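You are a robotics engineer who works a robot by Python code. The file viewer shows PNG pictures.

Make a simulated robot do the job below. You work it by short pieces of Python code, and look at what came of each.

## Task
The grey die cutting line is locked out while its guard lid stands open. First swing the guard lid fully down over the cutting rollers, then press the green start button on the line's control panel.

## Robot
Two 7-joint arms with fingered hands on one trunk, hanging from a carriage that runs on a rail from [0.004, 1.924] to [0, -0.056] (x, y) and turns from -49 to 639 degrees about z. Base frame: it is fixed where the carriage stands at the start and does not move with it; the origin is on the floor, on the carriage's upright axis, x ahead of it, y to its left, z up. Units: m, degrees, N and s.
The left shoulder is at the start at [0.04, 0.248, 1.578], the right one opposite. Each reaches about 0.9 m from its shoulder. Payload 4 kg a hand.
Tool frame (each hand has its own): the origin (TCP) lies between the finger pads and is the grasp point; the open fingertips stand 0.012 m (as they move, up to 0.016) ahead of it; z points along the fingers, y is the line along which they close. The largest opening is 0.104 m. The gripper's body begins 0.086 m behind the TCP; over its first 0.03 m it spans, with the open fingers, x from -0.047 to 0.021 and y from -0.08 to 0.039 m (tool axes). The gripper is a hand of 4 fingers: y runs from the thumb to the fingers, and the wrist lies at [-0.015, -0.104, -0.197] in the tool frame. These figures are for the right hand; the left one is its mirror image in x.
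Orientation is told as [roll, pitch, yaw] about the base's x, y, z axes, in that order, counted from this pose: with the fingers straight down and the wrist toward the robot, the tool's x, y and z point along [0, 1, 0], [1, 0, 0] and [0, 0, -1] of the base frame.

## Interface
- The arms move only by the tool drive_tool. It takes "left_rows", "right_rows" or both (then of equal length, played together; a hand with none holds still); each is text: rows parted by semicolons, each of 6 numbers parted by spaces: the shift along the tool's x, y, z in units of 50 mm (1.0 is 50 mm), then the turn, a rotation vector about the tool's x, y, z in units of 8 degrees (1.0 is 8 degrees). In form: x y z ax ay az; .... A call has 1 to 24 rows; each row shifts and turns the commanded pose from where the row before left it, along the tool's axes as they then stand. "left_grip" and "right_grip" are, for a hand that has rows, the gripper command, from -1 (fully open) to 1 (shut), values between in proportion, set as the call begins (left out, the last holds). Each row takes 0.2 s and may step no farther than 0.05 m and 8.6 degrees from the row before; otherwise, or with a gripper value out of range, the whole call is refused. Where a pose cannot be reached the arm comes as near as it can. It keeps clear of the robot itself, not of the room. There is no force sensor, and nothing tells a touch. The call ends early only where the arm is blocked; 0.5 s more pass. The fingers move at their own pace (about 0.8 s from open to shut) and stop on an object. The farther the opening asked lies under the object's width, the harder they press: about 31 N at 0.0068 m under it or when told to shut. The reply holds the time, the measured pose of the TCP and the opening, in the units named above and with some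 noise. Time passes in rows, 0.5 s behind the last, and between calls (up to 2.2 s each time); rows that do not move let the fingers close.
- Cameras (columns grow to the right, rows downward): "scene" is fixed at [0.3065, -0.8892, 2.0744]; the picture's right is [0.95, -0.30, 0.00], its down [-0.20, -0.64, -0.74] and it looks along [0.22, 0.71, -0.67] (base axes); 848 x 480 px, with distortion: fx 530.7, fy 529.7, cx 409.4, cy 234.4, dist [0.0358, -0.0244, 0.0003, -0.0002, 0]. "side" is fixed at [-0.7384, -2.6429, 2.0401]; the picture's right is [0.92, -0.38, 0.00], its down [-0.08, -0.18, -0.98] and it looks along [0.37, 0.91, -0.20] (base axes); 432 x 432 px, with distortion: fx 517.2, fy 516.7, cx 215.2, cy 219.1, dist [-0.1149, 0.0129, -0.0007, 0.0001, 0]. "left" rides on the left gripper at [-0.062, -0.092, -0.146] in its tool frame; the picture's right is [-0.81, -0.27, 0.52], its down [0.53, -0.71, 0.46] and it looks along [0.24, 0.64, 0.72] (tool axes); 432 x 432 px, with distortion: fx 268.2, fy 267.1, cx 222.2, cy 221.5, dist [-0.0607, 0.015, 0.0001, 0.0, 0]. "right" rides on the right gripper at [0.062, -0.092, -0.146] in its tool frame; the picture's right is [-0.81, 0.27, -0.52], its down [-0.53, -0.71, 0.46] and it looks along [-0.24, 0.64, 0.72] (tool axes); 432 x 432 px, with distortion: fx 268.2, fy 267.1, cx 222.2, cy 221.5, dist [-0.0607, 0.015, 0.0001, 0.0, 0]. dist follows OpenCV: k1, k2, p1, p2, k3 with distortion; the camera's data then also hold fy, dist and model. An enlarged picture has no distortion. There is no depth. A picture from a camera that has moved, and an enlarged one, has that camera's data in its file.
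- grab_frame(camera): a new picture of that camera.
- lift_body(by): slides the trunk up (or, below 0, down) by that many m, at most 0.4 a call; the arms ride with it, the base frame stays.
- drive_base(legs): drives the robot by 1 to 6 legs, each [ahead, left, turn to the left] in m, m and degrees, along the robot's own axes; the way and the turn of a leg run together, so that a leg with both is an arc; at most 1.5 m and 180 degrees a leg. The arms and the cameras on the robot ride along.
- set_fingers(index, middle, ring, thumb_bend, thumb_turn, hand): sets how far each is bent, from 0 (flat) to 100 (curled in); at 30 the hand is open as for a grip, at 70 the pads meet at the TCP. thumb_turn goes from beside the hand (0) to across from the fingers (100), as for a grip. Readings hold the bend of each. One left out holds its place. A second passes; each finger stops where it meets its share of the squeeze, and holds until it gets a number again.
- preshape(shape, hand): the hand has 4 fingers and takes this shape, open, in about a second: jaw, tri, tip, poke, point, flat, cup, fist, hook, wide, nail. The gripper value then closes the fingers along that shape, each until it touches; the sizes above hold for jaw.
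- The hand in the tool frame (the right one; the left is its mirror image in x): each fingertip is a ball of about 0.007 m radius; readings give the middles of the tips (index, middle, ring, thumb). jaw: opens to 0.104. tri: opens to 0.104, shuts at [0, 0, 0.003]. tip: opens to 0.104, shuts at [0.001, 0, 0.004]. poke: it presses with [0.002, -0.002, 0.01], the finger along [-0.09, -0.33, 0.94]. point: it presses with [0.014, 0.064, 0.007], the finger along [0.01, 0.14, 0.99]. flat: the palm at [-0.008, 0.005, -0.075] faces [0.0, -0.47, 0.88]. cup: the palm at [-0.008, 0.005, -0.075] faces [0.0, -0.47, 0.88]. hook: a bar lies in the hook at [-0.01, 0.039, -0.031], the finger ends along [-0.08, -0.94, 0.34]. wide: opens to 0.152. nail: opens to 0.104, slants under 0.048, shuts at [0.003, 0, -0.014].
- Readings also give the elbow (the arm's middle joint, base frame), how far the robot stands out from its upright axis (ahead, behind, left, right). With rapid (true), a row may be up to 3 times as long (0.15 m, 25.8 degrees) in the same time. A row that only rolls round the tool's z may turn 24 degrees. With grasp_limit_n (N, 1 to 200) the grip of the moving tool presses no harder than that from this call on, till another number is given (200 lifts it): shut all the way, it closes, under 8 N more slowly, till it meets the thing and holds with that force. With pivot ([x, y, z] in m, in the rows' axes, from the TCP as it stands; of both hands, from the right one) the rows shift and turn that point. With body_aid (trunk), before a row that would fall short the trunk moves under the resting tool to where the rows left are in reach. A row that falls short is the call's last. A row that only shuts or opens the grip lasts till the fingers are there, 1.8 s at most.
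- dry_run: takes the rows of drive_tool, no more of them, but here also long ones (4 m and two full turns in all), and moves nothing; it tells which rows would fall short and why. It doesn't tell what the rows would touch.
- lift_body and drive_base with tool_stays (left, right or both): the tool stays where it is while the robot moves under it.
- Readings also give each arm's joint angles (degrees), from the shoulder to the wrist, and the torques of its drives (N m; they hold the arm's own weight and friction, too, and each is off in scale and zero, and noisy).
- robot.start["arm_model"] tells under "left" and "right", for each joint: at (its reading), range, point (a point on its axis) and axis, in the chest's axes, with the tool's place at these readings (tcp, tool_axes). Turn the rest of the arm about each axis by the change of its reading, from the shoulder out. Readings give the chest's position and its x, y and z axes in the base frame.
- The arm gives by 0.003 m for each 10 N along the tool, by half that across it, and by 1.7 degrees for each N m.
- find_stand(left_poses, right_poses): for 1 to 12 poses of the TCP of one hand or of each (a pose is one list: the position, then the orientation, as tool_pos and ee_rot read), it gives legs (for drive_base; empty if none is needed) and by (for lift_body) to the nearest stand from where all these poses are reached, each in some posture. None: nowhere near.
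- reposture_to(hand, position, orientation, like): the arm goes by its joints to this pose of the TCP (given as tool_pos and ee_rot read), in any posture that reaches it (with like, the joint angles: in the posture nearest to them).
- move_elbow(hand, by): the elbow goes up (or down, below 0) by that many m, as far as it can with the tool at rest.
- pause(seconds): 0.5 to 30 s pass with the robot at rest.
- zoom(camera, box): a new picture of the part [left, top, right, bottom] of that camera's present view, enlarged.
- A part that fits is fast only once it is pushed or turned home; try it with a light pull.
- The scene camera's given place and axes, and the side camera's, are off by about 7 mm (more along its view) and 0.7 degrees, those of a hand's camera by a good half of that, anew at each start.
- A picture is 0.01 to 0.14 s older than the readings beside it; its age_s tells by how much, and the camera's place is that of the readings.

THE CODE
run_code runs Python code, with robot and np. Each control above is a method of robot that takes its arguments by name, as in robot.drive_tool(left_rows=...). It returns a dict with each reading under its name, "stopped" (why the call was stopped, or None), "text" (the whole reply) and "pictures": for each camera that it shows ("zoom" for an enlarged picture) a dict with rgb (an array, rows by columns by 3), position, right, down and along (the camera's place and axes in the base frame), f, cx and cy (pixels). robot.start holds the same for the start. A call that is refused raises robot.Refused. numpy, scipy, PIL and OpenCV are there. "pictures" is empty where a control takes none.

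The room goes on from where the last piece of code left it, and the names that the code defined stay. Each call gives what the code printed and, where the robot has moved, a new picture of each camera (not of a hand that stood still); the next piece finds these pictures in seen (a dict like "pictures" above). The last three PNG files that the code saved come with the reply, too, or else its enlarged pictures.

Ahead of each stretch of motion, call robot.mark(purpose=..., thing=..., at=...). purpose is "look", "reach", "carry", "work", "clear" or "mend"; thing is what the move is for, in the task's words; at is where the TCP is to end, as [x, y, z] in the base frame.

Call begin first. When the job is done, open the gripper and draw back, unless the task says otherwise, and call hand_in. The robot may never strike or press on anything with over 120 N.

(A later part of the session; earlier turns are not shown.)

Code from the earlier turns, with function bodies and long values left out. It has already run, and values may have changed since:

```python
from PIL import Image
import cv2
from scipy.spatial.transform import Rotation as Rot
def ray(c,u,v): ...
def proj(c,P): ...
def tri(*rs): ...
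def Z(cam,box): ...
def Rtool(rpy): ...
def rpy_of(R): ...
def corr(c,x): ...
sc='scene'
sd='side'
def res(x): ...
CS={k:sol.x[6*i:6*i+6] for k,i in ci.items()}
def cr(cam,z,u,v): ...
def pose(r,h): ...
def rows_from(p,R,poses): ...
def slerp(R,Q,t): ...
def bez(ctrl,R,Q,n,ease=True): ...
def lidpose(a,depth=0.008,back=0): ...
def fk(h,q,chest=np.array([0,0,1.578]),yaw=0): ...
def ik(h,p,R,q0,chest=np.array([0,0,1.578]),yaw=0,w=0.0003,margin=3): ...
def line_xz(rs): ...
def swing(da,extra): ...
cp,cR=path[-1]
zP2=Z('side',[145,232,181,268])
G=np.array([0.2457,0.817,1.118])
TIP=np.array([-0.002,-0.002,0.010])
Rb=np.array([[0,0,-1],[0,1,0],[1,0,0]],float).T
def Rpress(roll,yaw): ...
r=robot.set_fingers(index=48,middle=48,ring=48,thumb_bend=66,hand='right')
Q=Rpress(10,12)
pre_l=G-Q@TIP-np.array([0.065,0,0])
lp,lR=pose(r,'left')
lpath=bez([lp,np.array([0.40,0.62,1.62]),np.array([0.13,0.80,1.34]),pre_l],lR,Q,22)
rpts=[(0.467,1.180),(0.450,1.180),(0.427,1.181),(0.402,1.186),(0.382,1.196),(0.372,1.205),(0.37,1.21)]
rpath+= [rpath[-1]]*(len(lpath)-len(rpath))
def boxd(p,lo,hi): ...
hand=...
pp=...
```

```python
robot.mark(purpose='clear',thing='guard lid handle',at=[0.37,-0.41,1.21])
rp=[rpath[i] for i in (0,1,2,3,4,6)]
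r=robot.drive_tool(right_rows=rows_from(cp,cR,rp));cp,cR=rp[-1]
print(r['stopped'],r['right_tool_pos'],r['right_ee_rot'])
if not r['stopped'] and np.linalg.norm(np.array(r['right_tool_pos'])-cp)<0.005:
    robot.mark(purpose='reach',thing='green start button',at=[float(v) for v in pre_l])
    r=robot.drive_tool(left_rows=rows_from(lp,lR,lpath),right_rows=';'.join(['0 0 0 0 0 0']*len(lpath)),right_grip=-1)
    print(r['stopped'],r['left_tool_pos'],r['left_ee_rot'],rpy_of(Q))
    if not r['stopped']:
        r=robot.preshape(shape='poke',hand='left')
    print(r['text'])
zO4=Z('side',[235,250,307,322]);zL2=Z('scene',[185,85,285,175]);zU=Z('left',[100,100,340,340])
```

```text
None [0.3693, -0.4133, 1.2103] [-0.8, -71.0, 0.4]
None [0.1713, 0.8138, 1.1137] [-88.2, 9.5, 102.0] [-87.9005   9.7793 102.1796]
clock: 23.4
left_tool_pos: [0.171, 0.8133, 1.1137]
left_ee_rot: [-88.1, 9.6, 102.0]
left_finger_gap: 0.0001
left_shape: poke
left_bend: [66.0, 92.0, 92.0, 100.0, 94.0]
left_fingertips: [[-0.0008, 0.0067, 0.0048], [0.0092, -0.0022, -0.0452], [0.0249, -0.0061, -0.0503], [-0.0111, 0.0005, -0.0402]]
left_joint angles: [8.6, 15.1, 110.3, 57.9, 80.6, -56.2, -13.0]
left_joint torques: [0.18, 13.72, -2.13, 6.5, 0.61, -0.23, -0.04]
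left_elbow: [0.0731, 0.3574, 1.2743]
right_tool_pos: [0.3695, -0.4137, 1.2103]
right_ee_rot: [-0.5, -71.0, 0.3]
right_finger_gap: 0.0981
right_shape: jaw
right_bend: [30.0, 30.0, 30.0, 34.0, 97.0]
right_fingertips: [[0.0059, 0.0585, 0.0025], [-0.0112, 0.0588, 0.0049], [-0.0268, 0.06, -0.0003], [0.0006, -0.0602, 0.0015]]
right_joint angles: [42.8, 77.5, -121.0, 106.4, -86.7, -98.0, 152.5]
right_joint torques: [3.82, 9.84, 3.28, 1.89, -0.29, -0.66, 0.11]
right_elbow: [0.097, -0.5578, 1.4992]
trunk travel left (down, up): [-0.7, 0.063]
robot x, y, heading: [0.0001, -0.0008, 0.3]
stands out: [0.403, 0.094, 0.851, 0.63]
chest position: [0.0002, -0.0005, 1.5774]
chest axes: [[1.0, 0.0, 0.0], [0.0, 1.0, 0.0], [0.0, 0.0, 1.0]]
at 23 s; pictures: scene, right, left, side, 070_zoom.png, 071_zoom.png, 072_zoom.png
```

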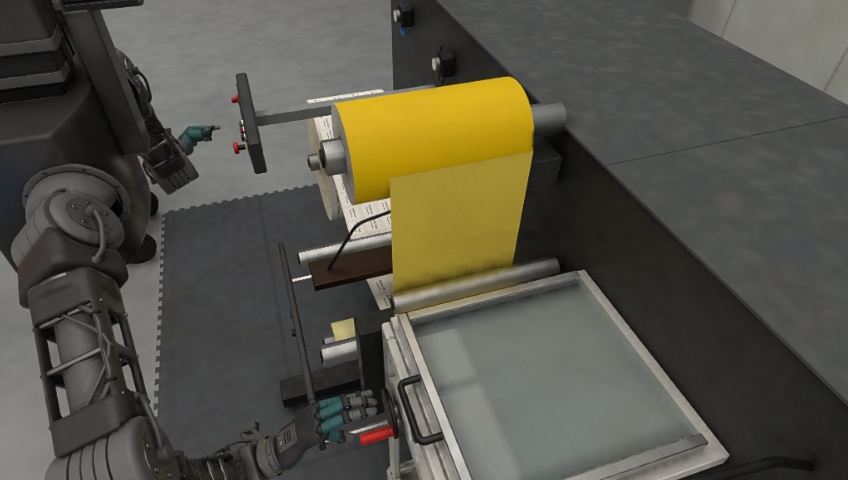

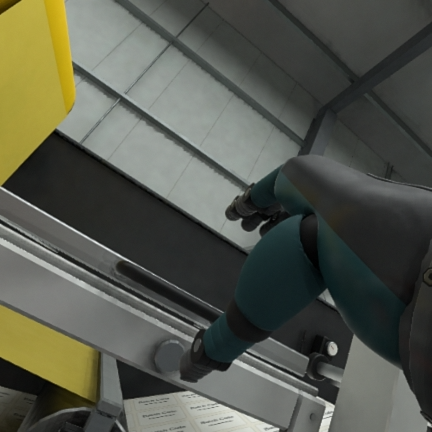

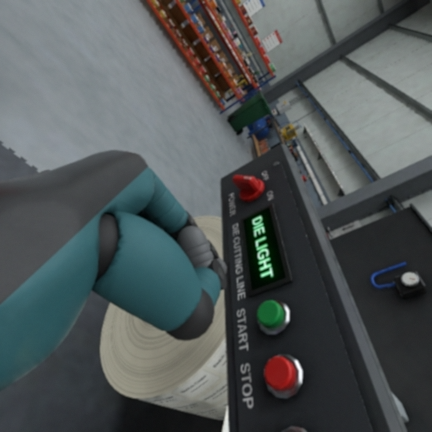

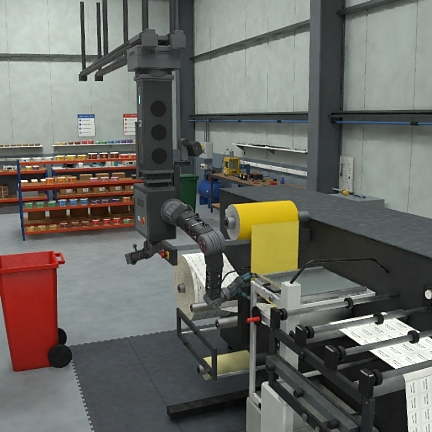

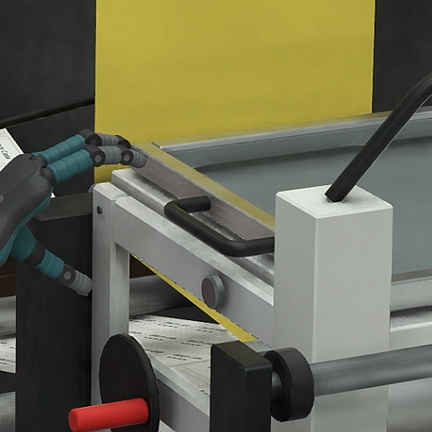

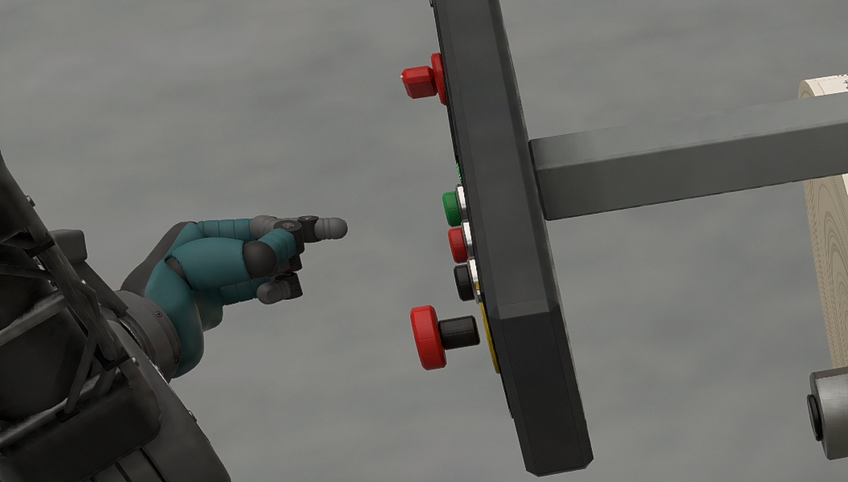

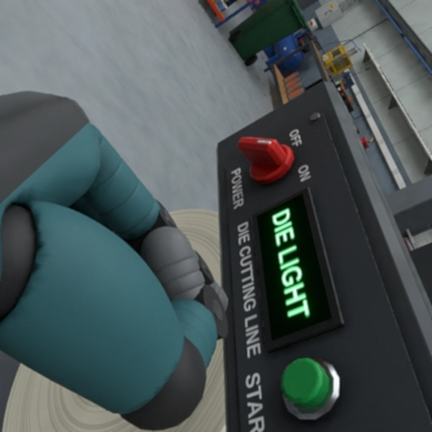

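```python
zV=Z('left',[235,280,311,356]);zW=Z('side',[135,230,185,280]);zX=Z('left',[215,155,287,227])
lp2,lR2=pose(r,'left')
tipc=lp2+lR2@np.array(r['left_fingertips'][0])
print('tip centre',tipc,proj(corr(zL2,CS[sc]),tipc),proj(corr(zW,CS[sd]),tipc))
print('green',tri(cr(sd,zP2,181,217),cr(sc,zL2,446,209),ray(zU,304,381)))
print('green',tri(cr(sc,zL2,446,209),ray(zU,304,381)),tri(cr(sd,zP2,181,217),ray(zU,304,381)))
print(proj(zV,G))
```

```text
tip centre [0.1743 0.8209 1.1132] [332.887  231.5827] [131.9574 185.3372]
green (array([0.2455, 0.8156, 1.1167]), [0.0008, 0.0026, 0.0032])
green (array([0.2453, 0.8157, 1.1163]), [0.0029, 0.0029]) (array([0.245 , 0.8143, 1.1158]), [0.0019, 0.0019])
[219.3375 161.9293]
at 23 s; pictures: 074_zoom.png, 075_zoom.png, 076_zoom.png
```

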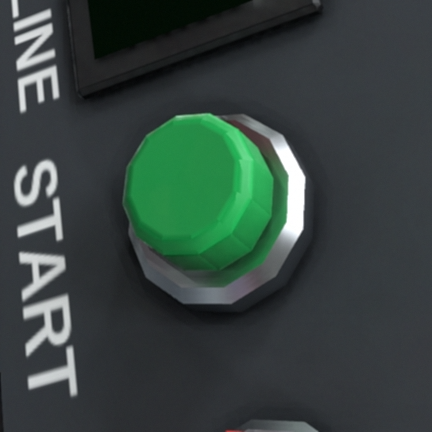

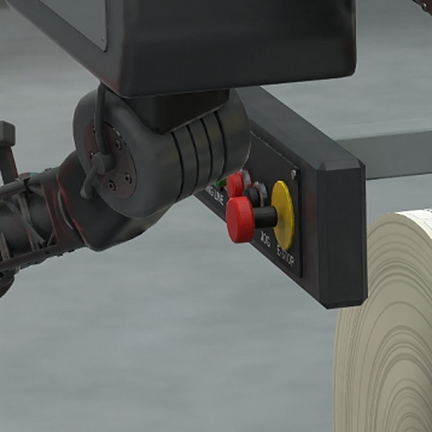

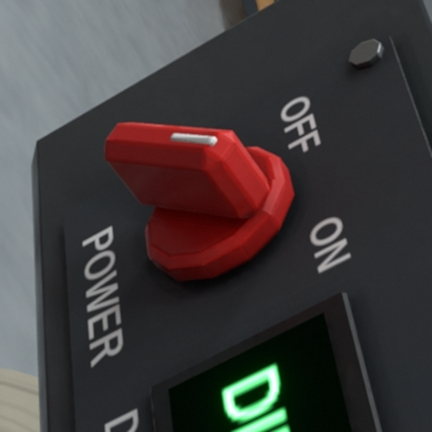

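```python
o,d=ray(zV,182,183);print(o+d*(0.2438-o[0])/d[0])
Gc=np.array([0.2438,0.815,1.1155])
lc,lQ=lpath[-1]
dl=Gc-tipc
steps=[np.array([0.016,dl[1]*.4,dl[2]*.4]),np.array([0.038,dl[1]*.85,dl[2]*.85]),np.array([0.053,dl[1],dl[2]]),np.array([0.061,dl[1],dl[2]]),np.array([0.066,dl[1],dl[2]]),np.array([dl[0]+0.001,dl[1],dl[2]])]
path=[(lc+s,lQ) for s in steps]
robot.mark(purpose='work',thing='green start button',at=[float(v) for v in path[-1][0]])
r=robot.drive_tool(left_rows=rows_from(lc,lQ,path));lc=path[-1][0]
print(lc,lp2+steps[-1]);print(r['text'])
zL3=Z('scene',[205,100,275,160]);zU2=Z('left',[100,100,340,340])
```

```text
[0.2438 0.8146 1.1121]
[0.241  0.8107 1.1183] [0.2415 0.8074 1.116 ]
clock: 25.1
left_tool_pos: [0.2367, 0.8093, 1.1181]
left_ee_rot: [-87.9, 9.6, 102.3]
left_finger_gap: 0.0001
left_shape: poke
left_bend: [71.0, 93.0, 95.0, 100.0, 100.0]
left_fingertips: [[-0.0026, 0.0003, 0.0029], [0.0086, -0.0036, -0.0471], [0.0248, -0.0074, -0.055], [-0.0061, -0.0026, -0.0411]]
left_joint angles: [14.8, 12.8, 105.9, 60.7, 78.1, -50.9, -13.4]
left_joint torques: [5.64, 12.26, -5.5, 5.72, 0.48, -0.93, -0.11]
left_elbow: [0.1109, 0.3512, 1.2739]
right_tool_pos: [0.3689, -0.4136, 1.21]
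right_ee_rot: [-0.5, -70.9, 0.3]
right_finger_gap: 0.0981
right_shape: jaw
right_bend: [30.0, 30.0, 30.0, 34.0, 97.0]
right_fingertips: [[0.0059, 0.0585, 0.0025], [-0.0112, 0.0588, 0.0049], [-0.0268, 0.06, -0.0003], [0.0006, -0.0602, 0.0015]]
right_joint angles: [42.8, 77.5, -121.0, 106.4, -86.7, -98.0, 152.5]
right_joint torques: [3.81, 10.05, 2.57, 2.22, -0.3, -0.53, 0.08]
right_elbow: [0.097, -0.5578, 1.4992]
left joints allow a turn about the tool's z of: [30.0, -110.0]
trunk travel left (down, up): [-0.7, 0.063]
robot x, y, heading: [0.0001, -0.0008, 0.3]
stands out: [0.402, 0.094, 0.846, 0.63]
chest position: [-0.0003, -0.0006, 1.5774]
chest axes: [[1.0, 0.0004, -0.0008], [-0.0004, 1.0, -0.0001], [0.0008, 0.0001, 1.0]]
at 25 s; pictures: scene, left, side, 078_zoom.png, 079_zoom.png
```

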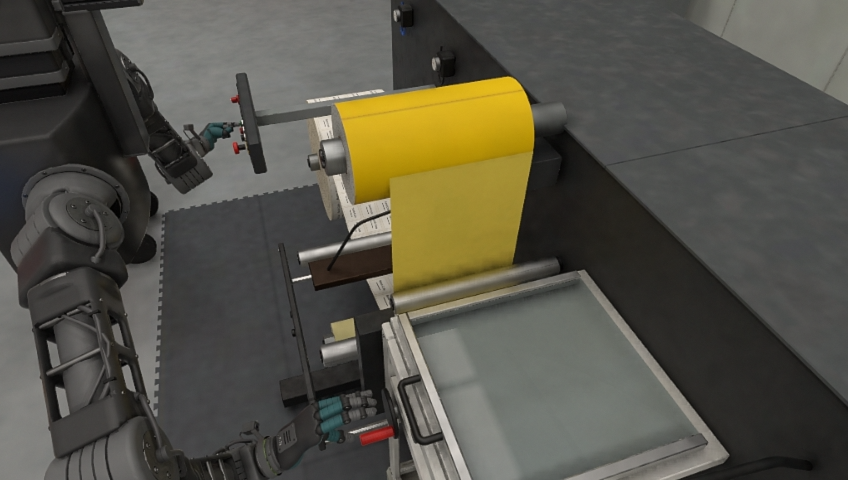

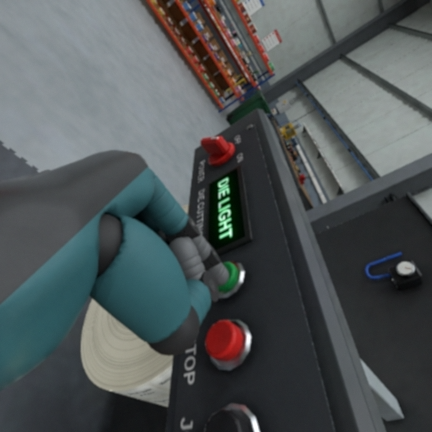

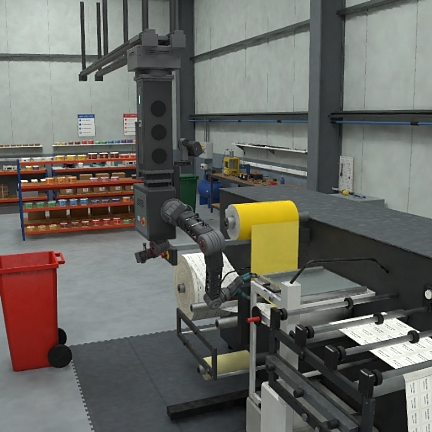

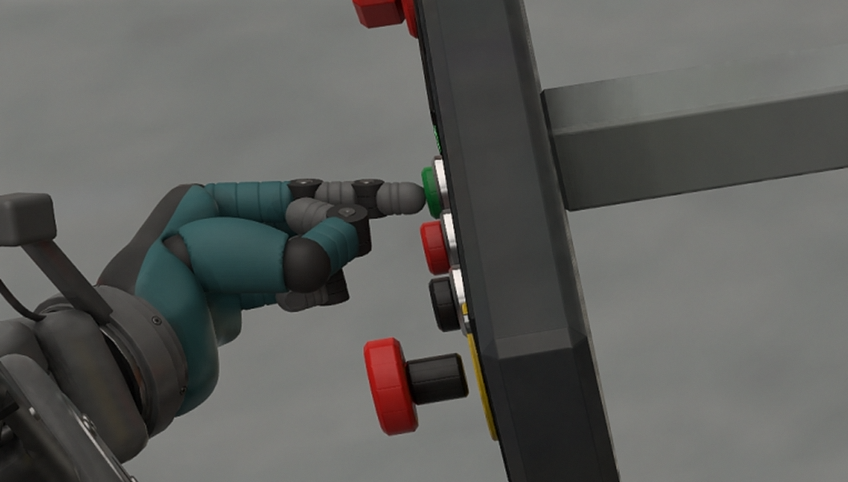

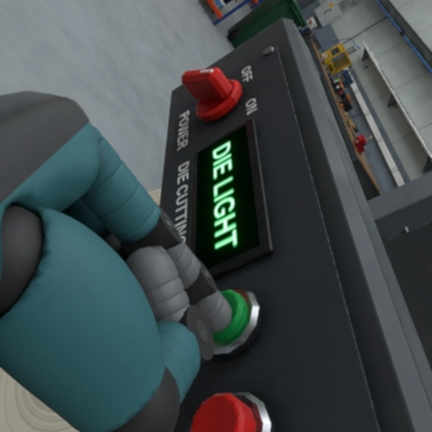

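```python
path=[(lc+np.array(s),lQ) for s in ([-0.015,0,0],[-0.045,-0.003,0.002],[-0.078,-0.012,0.01],[-0.1,-0.022,0.022],[-0.108,-0.028,0.03])]
robot.mark(purpose='clear',thing='green start button',at=[float(v) for v in path[-1][0]])
r=robot.drive_tool(left_rows=rows_from(lc,lQ,path),left_grip=-1);lc=path[-1][0]
print(r['stopped'],r['left_tool_pos'],r['left_ee_rot'],r['clock'])
zO5=Z('side',[235,250,307,322]);zU3=Z('left',[190,170,400,380]);zY=Z('scene',[290,60,600,300])
```

```text
None [0.1338, 0.7812, 1.1477] [-88.1, 9.7, 102.2] 26.5
at 27 s; pictures: scene, left, side, 082_zoom.png, 083_zoom.png, 084_zoom.png
```

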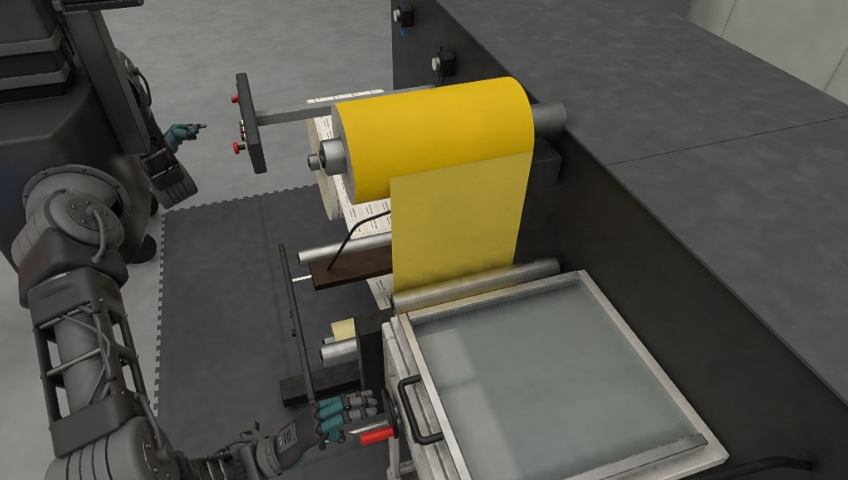

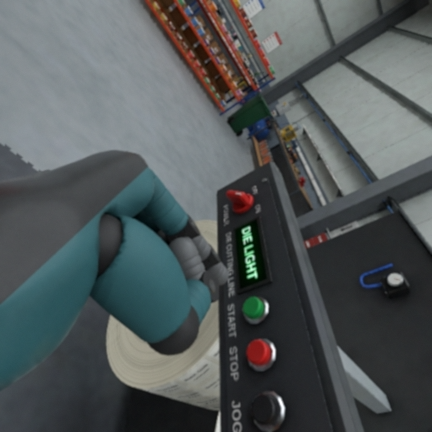

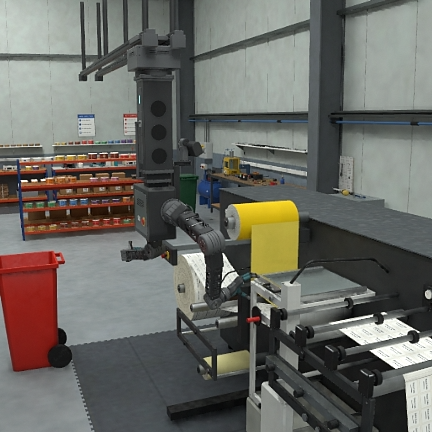

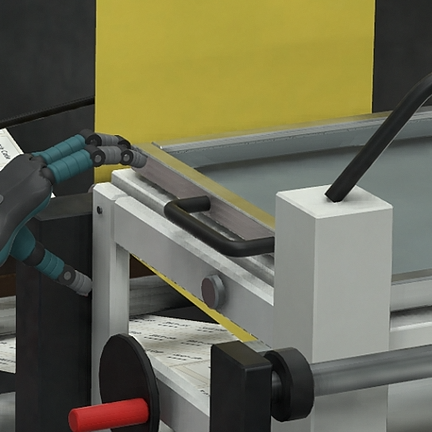

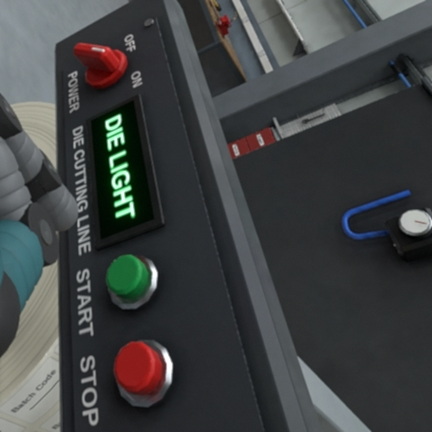

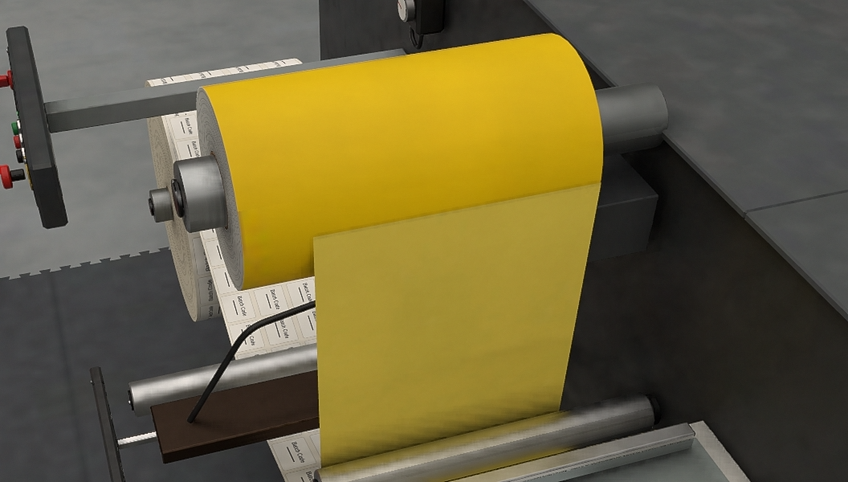

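```python
a=Z('scene',[295,70,545,240])['rgb']
robot.pause(seconds=0.7)
b=Z('scene',[295,70,545,240])['rgb']
df=np.abs(cv2.GaussianBlur(a,(0,0),1.2).astype(int)-cv2.GaussianBlur(b,(0,0),1.2).astype(int)).max(2)
Image.fromarray(a).save('a.png');Image.fromarray(b).save('b.png');Image.fromarray(np.clip(df*6,0,255).astype('uint8')).save('c.png')
```

```text
at 29 s; pictures: scene, side, a.png, b.png, c.png
```

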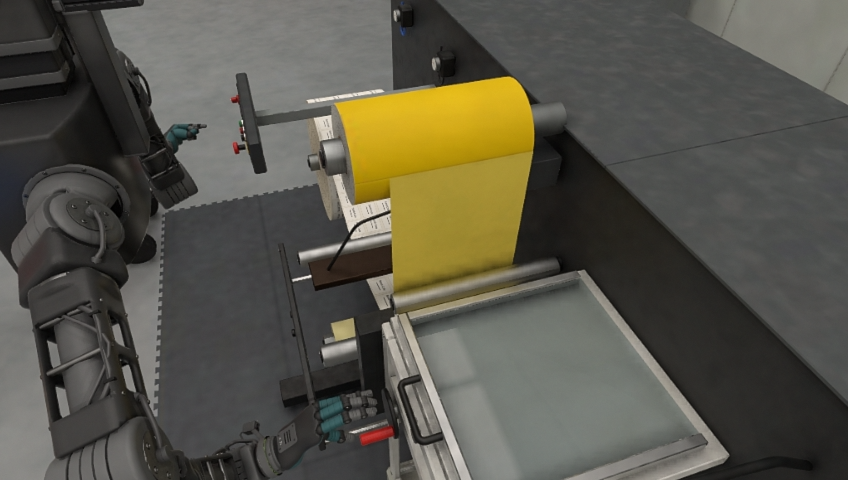

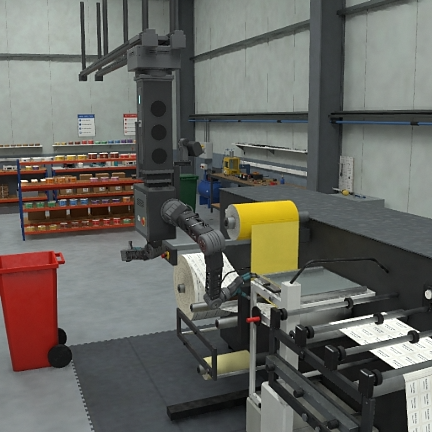

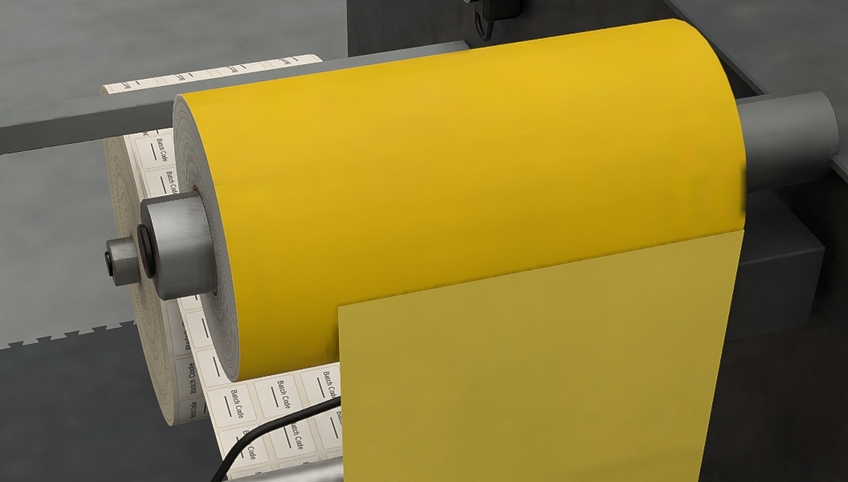

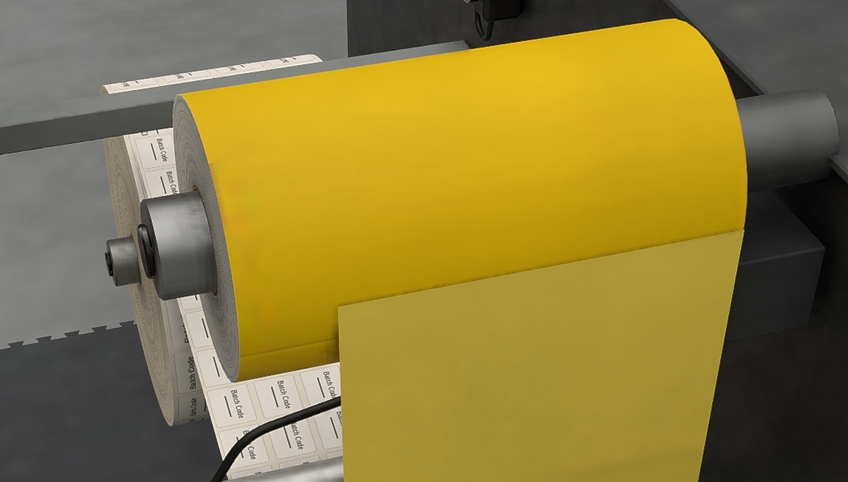

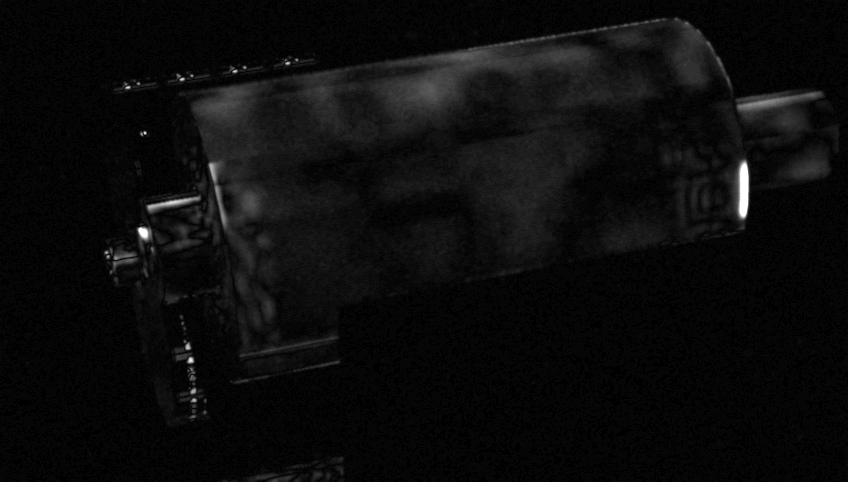

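Request:
hand_in()

```text
Handed in.
```

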